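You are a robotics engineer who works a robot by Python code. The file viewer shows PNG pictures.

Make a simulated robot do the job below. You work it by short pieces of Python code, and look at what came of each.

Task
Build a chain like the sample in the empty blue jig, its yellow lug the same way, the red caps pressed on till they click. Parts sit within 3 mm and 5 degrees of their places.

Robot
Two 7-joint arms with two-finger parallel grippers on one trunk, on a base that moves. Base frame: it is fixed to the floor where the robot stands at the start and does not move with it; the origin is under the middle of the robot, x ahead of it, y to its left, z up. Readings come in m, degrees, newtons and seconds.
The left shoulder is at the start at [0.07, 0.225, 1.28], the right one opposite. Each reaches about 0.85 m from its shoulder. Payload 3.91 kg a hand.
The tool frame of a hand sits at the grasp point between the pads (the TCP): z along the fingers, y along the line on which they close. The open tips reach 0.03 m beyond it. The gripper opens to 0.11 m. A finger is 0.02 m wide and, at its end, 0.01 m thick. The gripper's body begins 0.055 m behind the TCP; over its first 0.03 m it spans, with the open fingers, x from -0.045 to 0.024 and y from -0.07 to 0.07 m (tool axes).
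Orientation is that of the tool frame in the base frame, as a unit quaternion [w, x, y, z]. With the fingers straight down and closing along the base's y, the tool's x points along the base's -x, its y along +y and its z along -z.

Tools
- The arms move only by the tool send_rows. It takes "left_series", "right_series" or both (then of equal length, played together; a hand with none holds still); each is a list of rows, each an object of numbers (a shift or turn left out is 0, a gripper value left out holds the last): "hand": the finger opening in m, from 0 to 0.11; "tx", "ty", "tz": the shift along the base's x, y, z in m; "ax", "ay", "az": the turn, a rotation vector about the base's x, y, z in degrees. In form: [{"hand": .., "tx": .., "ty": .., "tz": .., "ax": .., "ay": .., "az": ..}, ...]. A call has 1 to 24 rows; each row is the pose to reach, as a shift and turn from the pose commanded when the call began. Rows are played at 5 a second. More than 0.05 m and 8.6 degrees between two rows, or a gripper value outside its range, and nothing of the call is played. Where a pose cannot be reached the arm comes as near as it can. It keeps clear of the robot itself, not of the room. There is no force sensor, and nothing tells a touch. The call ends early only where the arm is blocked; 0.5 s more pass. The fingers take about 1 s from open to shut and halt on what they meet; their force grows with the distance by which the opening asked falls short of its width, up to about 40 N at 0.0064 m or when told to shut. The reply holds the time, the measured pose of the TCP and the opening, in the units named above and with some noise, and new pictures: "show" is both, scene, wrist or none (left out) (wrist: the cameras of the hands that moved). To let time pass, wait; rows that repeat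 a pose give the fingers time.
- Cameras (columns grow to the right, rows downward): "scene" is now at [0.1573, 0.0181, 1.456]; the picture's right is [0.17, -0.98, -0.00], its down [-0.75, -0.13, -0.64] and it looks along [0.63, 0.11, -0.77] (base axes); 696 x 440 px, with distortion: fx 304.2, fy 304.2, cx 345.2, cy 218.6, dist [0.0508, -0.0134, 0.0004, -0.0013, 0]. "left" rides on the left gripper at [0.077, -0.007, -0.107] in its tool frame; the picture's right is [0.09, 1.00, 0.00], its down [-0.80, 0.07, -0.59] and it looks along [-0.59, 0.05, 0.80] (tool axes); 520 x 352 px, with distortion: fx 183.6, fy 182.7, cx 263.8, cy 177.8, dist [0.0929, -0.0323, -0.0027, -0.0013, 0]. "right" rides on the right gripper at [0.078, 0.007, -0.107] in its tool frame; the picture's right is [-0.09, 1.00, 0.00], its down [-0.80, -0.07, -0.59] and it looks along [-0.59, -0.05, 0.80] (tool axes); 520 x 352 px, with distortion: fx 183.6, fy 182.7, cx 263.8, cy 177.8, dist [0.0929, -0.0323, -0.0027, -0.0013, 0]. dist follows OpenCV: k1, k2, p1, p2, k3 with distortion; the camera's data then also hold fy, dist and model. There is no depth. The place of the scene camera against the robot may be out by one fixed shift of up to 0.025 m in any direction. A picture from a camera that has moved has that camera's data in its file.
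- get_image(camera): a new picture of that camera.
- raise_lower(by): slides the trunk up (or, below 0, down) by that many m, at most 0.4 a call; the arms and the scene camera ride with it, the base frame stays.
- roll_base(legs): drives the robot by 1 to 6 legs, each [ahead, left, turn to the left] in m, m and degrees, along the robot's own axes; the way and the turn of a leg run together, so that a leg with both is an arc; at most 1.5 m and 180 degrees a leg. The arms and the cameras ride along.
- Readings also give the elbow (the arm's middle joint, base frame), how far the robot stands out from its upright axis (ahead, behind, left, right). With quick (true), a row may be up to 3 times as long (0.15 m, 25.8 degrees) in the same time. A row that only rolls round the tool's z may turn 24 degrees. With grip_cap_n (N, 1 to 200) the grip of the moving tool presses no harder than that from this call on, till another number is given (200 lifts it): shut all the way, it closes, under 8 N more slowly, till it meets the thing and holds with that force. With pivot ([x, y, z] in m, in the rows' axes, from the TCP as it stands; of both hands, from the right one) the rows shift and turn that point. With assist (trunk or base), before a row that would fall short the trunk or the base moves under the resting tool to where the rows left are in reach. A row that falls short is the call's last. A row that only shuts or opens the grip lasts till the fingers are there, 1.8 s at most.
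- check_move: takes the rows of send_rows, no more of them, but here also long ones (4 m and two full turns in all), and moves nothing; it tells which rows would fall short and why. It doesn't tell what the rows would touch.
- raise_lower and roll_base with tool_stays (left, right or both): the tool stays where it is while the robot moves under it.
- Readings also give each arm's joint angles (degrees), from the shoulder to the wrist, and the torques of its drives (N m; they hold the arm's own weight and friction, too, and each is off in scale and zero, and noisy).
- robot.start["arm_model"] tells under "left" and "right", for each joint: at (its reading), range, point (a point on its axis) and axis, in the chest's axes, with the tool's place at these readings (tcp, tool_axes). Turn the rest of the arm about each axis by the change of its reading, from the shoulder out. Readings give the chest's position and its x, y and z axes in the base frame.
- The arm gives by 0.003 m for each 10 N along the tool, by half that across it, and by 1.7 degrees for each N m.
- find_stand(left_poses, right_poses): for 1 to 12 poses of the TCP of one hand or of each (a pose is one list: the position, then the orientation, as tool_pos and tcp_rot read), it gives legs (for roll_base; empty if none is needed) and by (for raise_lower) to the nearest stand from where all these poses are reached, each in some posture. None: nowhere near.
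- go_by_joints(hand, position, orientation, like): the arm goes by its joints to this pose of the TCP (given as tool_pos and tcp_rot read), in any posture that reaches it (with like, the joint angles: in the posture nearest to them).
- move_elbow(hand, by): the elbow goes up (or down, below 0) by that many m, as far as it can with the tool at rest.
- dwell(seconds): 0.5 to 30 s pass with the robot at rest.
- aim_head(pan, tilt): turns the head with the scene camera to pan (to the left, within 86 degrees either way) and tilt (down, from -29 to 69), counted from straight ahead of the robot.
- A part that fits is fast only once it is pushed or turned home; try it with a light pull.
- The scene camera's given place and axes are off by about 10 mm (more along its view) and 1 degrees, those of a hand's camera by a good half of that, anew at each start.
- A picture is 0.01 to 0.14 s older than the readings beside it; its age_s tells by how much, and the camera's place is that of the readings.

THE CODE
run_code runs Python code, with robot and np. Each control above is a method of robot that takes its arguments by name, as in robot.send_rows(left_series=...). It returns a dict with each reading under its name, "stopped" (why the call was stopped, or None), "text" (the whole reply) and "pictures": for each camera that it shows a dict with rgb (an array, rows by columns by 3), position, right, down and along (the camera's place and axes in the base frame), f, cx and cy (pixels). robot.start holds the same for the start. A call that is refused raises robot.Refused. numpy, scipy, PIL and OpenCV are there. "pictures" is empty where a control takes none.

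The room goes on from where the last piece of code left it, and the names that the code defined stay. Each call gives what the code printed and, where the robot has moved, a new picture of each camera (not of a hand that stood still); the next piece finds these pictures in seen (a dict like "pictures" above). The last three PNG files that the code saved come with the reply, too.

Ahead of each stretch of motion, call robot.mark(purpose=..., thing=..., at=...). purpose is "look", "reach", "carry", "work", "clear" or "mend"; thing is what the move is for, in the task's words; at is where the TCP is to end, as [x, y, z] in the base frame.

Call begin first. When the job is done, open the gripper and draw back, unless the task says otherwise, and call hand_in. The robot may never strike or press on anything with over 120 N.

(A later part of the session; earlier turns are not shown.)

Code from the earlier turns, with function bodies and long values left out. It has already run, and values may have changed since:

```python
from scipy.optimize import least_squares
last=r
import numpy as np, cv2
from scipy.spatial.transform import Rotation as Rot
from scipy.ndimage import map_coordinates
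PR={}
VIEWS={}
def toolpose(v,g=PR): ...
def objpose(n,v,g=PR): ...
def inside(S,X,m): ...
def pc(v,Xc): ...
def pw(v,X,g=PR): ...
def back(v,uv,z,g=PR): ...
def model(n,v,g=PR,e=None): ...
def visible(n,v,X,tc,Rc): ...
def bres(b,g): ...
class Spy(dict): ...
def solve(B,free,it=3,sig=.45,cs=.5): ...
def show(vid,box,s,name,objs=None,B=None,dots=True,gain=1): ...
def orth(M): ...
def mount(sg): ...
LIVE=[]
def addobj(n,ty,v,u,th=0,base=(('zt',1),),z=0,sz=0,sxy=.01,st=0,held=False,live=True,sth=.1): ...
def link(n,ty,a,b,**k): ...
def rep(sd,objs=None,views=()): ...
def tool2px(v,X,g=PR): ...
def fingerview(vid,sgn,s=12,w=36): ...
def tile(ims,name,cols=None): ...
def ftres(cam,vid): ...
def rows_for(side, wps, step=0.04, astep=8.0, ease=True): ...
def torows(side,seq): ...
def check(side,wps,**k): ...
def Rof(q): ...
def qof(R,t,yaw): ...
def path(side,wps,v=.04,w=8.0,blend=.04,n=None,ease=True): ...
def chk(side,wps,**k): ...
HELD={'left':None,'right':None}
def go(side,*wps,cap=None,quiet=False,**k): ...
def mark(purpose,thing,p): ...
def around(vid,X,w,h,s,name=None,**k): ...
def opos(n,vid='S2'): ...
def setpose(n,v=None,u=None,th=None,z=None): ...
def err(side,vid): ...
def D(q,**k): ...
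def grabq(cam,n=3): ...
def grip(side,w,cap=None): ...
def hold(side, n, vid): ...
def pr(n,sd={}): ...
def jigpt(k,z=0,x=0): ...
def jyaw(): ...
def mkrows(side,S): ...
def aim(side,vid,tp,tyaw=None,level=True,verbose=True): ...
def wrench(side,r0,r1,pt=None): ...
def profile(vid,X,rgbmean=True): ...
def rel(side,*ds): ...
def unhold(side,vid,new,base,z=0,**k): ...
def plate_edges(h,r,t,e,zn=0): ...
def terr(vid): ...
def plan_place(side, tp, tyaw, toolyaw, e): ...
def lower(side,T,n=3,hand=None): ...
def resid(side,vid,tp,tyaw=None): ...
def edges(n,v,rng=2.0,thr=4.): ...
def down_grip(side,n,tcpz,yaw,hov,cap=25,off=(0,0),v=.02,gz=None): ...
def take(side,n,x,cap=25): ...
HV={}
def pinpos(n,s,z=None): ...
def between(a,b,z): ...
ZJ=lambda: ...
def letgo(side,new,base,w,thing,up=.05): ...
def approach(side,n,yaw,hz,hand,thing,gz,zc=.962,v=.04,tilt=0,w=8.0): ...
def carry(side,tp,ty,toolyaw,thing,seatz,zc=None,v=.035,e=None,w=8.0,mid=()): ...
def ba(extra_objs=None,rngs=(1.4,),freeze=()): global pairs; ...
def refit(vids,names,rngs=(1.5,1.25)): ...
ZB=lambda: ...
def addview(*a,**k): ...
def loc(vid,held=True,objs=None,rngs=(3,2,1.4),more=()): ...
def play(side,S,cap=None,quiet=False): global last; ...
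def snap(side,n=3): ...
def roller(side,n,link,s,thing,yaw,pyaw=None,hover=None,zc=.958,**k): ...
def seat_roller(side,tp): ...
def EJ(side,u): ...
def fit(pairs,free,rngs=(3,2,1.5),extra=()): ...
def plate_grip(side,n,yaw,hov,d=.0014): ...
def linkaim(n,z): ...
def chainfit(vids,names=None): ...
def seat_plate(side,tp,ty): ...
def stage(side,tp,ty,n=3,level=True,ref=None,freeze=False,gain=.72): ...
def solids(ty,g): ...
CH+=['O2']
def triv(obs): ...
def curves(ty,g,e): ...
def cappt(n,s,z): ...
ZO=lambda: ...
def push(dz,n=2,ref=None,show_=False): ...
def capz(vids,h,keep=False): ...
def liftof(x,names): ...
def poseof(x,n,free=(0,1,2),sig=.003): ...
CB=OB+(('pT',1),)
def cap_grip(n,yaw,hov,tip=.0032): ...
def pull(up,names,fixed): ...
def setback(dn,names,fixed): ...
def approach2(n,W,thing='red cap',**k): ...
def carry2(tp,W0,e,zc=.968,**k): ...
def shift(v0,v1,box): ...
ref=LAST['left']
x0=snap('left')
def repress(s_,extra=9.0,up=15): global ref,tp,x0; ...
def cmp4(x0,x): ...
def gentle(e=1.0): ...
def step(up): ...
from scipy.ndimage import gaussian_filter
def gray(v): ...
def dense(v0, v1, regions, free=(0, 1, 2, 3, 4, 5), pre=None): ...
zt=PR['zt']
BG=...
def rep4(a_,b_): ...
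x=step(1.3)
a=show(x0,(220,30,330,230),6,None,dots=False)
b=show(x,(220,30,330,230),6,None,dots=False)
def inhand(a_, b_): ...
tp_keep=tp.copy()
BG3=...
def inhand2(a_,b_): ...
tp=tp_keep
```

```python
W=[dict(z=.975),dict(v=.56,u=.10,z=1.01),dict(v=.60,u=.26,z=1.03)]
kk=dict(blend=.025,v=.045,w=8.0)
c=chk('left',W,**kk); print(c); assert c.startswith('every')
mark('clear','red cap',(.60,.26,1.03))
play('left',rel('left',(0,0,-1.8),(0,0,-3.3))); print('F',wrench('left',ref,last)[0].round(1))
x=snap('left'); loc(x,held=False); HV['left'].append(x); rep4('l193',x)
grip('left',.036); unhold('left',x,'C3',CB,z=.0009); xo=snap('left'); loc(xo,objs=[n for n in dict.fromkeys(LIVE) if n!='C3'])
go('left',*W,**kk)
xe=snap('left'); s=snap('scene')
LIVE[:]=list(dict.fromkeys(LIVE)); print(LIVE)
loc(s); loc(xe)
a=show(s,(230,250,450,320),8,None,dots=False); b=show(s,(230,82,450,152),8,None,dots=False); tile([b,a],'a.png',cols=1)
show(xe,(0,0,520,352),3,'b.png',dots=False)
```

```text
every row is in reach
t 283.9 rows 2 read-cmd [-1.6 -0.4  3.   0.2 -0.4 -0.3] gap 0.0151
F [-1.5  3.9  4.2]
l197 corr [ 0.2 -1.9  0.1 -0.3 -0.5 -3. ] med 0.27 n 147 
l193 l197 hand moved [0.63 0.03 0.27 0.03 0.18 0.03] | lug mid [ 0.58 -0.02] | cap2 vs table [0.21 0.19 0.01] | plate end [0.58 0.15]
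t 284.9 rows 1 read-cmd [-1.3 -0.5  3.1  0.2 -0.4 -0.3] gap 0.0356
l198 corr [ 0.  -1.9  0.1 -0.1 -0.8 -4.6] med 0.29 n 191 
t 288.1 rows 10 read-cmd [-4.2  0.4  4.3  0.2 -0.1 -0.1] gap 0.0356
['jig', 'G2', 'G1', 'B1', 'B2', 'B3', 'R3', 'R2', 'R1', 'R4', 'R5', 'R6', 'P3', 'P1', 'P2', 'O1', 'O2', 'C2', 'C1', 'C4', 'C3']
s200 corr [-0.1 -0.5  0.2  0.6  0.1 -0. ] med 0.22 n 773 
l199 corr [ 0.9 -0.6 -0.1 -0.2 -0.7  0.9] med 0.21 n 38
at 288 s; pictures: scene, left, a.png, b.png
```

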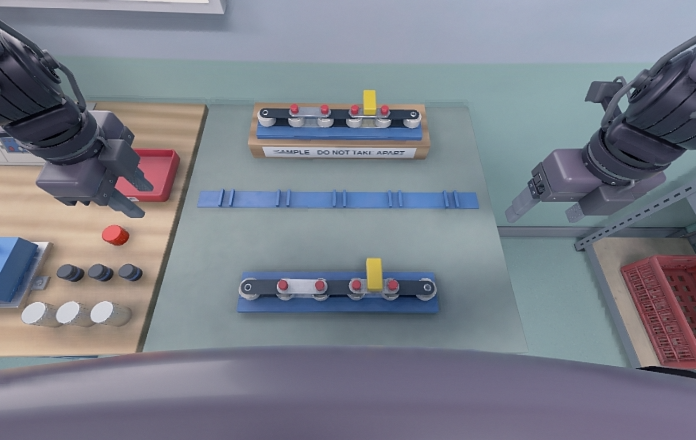

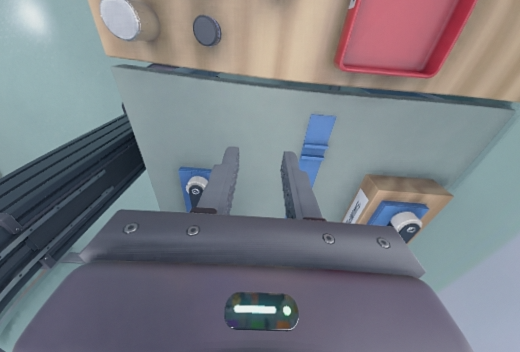

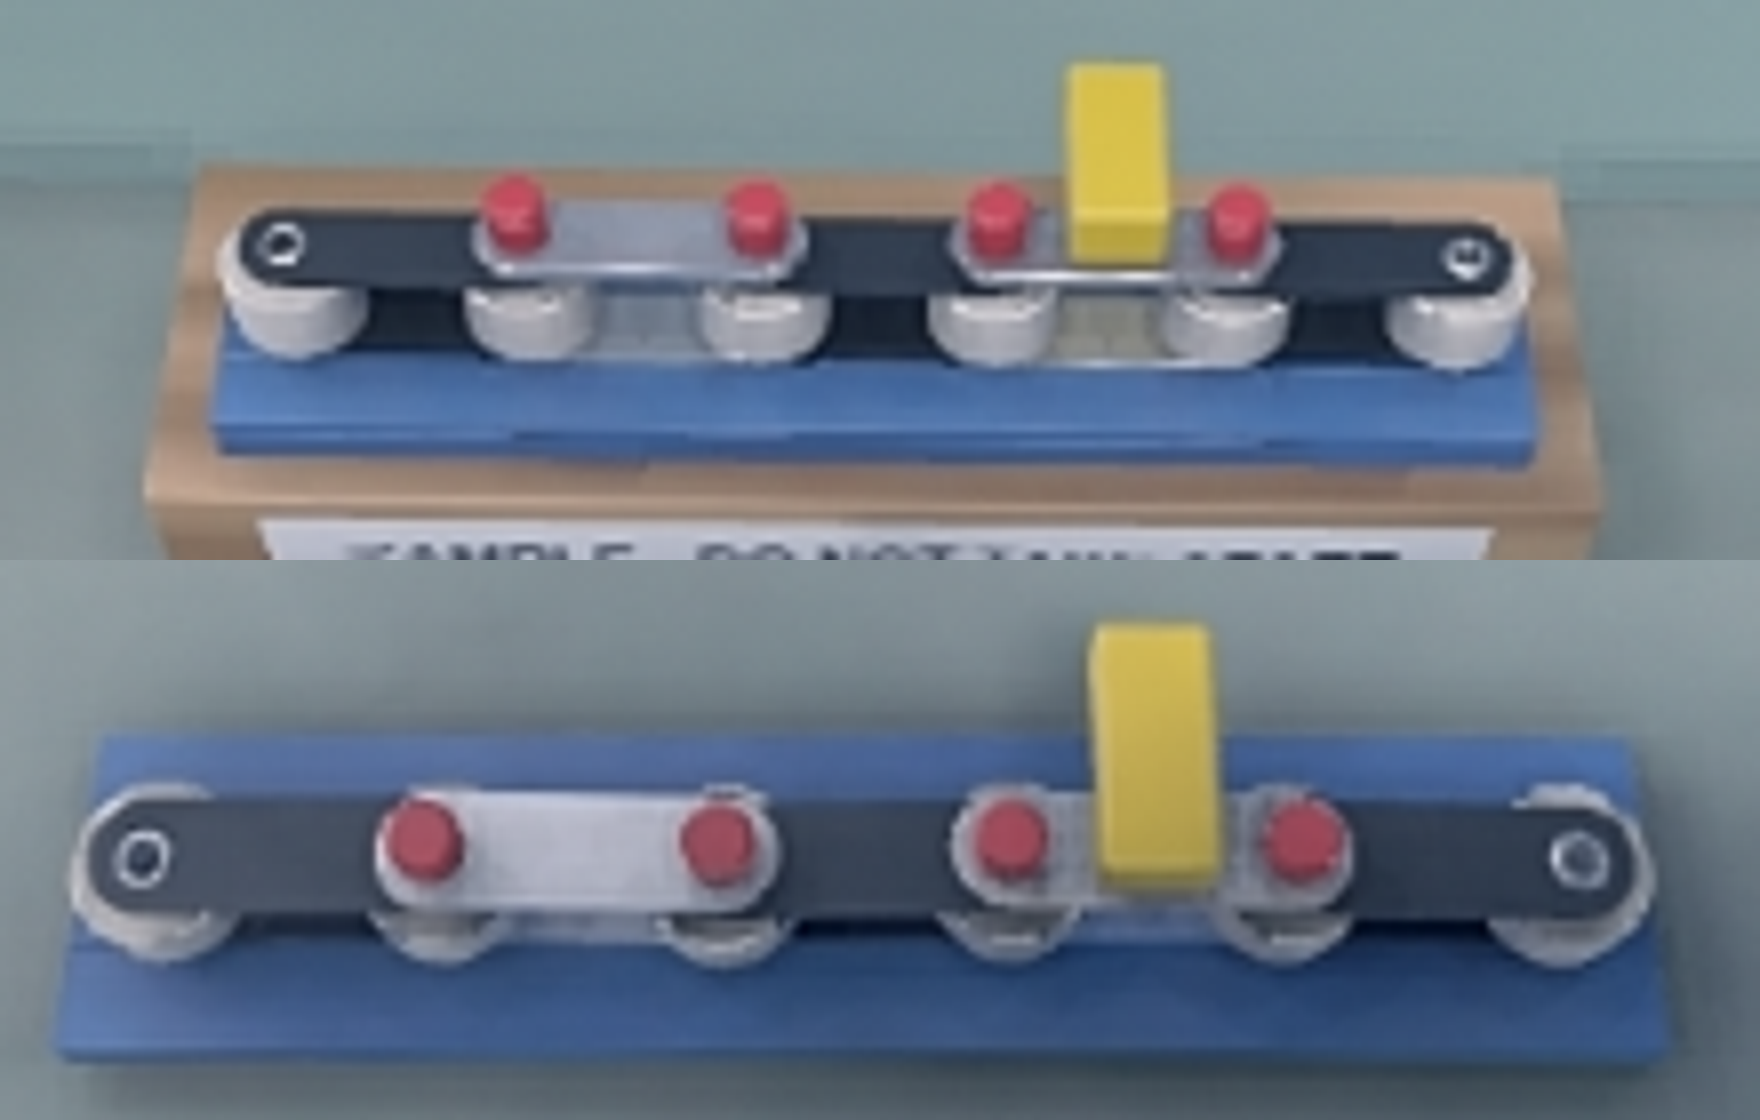

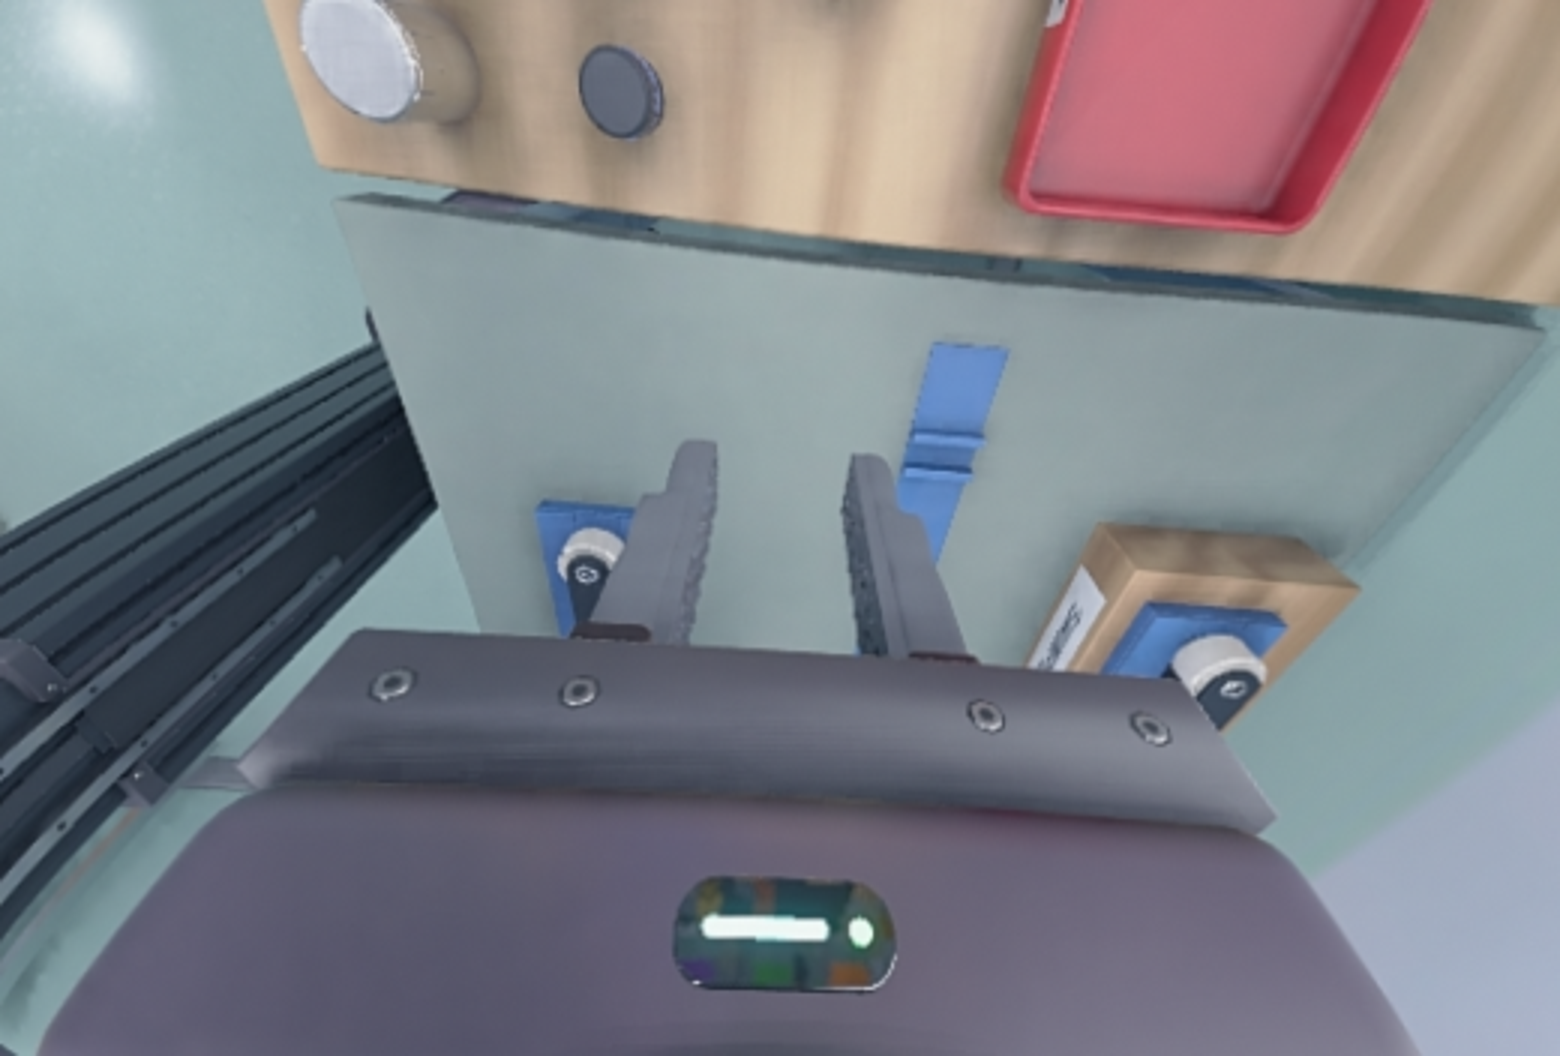

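```python
s2=snap('scene'); loc(s2)
chainfit([xo,s,s2],names=CH+['C1','C2','C3','C4'])
jv,ju,jth=PR['jig.0'],PR['jig.1'],PR['jig.5']; p=PR['pitch']
slot={'R1':2.5,'R2':1.5,'R3':.5,'R4':-.5,'R5':-1.5,'R6':-2.5,'C1':1.5,'C2':.5,'C3':-.5,'C4':-1.5,'G1':1,'O1':1,'G2':-1,'O2':-1,'B3':2,'P1':2,'B2':0,'P2':0,'B1':-2,'P3':-2}
for n,k in slot.items():
    e=(np.array([PR[n+'.0'],PR[n+'.1']])-np.array([jv-np.sin(jth)*k*p,ju+np.cos(jth)*k*p]))*1e3
    print(n,e.round(1),'' if n[0] in 'RC' else round(np.degrees(PR[n+'.5']-jth),1),end=' | ')
print()
liftof(s2,['C1','C2','C3','C4','O1','O2','P1','P2','P3','R1','R2','R3','R4','R5','R6'])
show(s2,(230,250,450,320),8,'a.png')
```

```text
s201 corr [-0.1 -0.5  0.2  0.6  0.1 -0. ] med 0.22 n 772 
chain 0.18 G1(489.7,21.6,-0.5) G2(490.0,-106.0,0.2) B1(490.3,-167.9,0.2) B2(490.1,-42.2,-0.0) B3(490.2,84.2,0.8) R1(490.1,114.7,0.0) R2(489.6,52.8,0.0) R3(488.9,-10.5,0.0) R4(490.0,-74.0,0.0) R5(489.8,-135.7,0.0) R6(489.9,-198.6,0.0) P3(490.2,-167.6,-0.5) P1(490.9,83.9,1.0) P2(489.9,-42.0,0.7) O1(490.1,20.8,-0.6) O2(491.0,-104.4,0.3) C1(490.3,52.5,0.0) C2(489.6,-10.8,0.0) C3(490.5,-73.5,0.0) C4(490.3,-135.8,0.0)
R1 [ 0.3 -0.8]  | R2 [-0.3  0.2]  | R3 [-1.  -0.2]  | R4 [ 0.  -0.8]  | R5 [-0.2  0.5]  | R6 [-0.3  0.6]  | C1 [ 0.4 -0.1]  | C2 [-0.4 -0.5]  | C3 [ 0.5 -0.3]  | C4 [0.2 0.4]  | G1 [-0.3  0.5] -0.5 | O1 [ 0.2 -0.3] -0.7 | G2 [ 0.  -1.3] 0.2 | O2 [1.  0.4] 0.2 | B3 [0.4 0.1] 0.7 | P1 [ 1.  -0.2] 1.0 | B2 [ 0.1 -0.5] -0.1 | P2 [-0.1 -0.2] 0.7 | B1 [ 0.2 -0.2] 0.1 | P3 [0.1 0.1] -0.6 | 
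s201 C1 +0.18(42) C2 -1.27(42) C3 +0.96(41) C4 +0.46(42) O1 +0.16(49) O2 +0.22(90) P1 -0.05(53) P2 -0.03(28) P3 -0.04(56) R1 -0.17(31) R2 -0.29(19) R3 +0.04(22) R4 -0.32(21) R5 +0.59(21) R6 +0.04(27)
at 288 s; pictures: a.png
```

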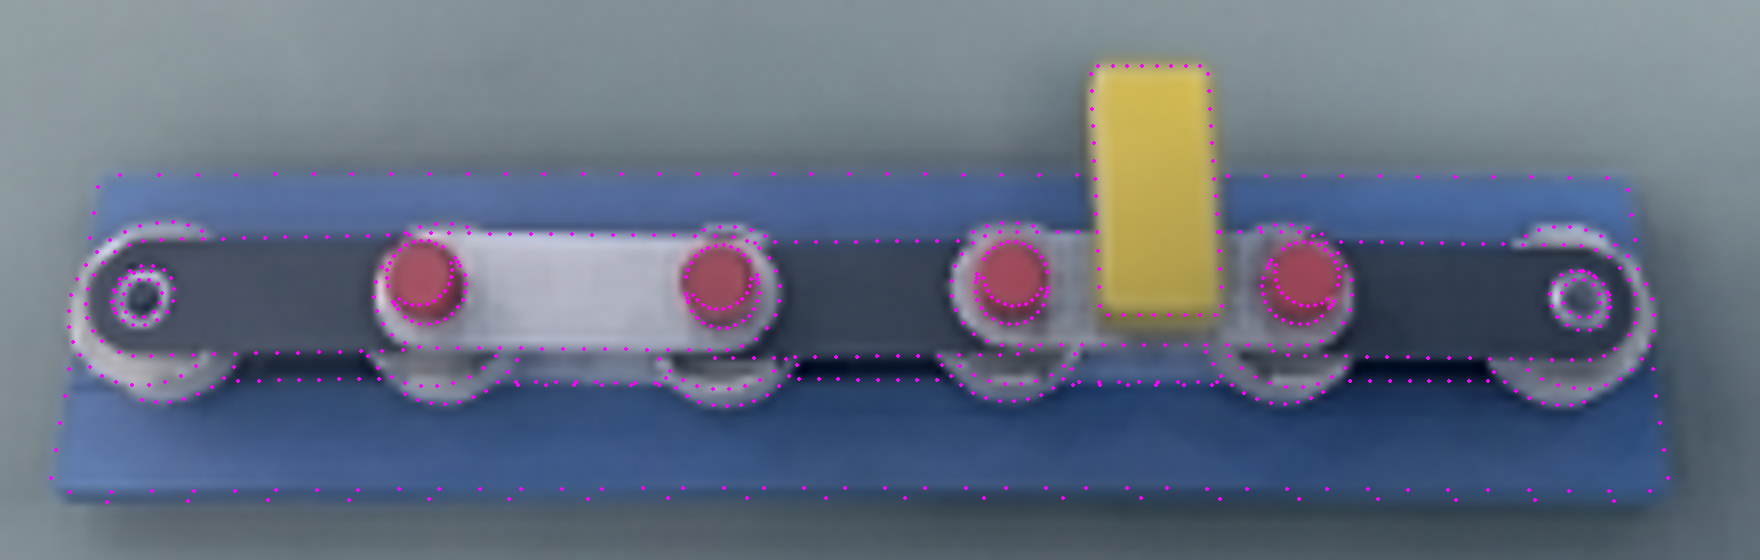

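Request:
hand_in()

```text
Handed in.
```

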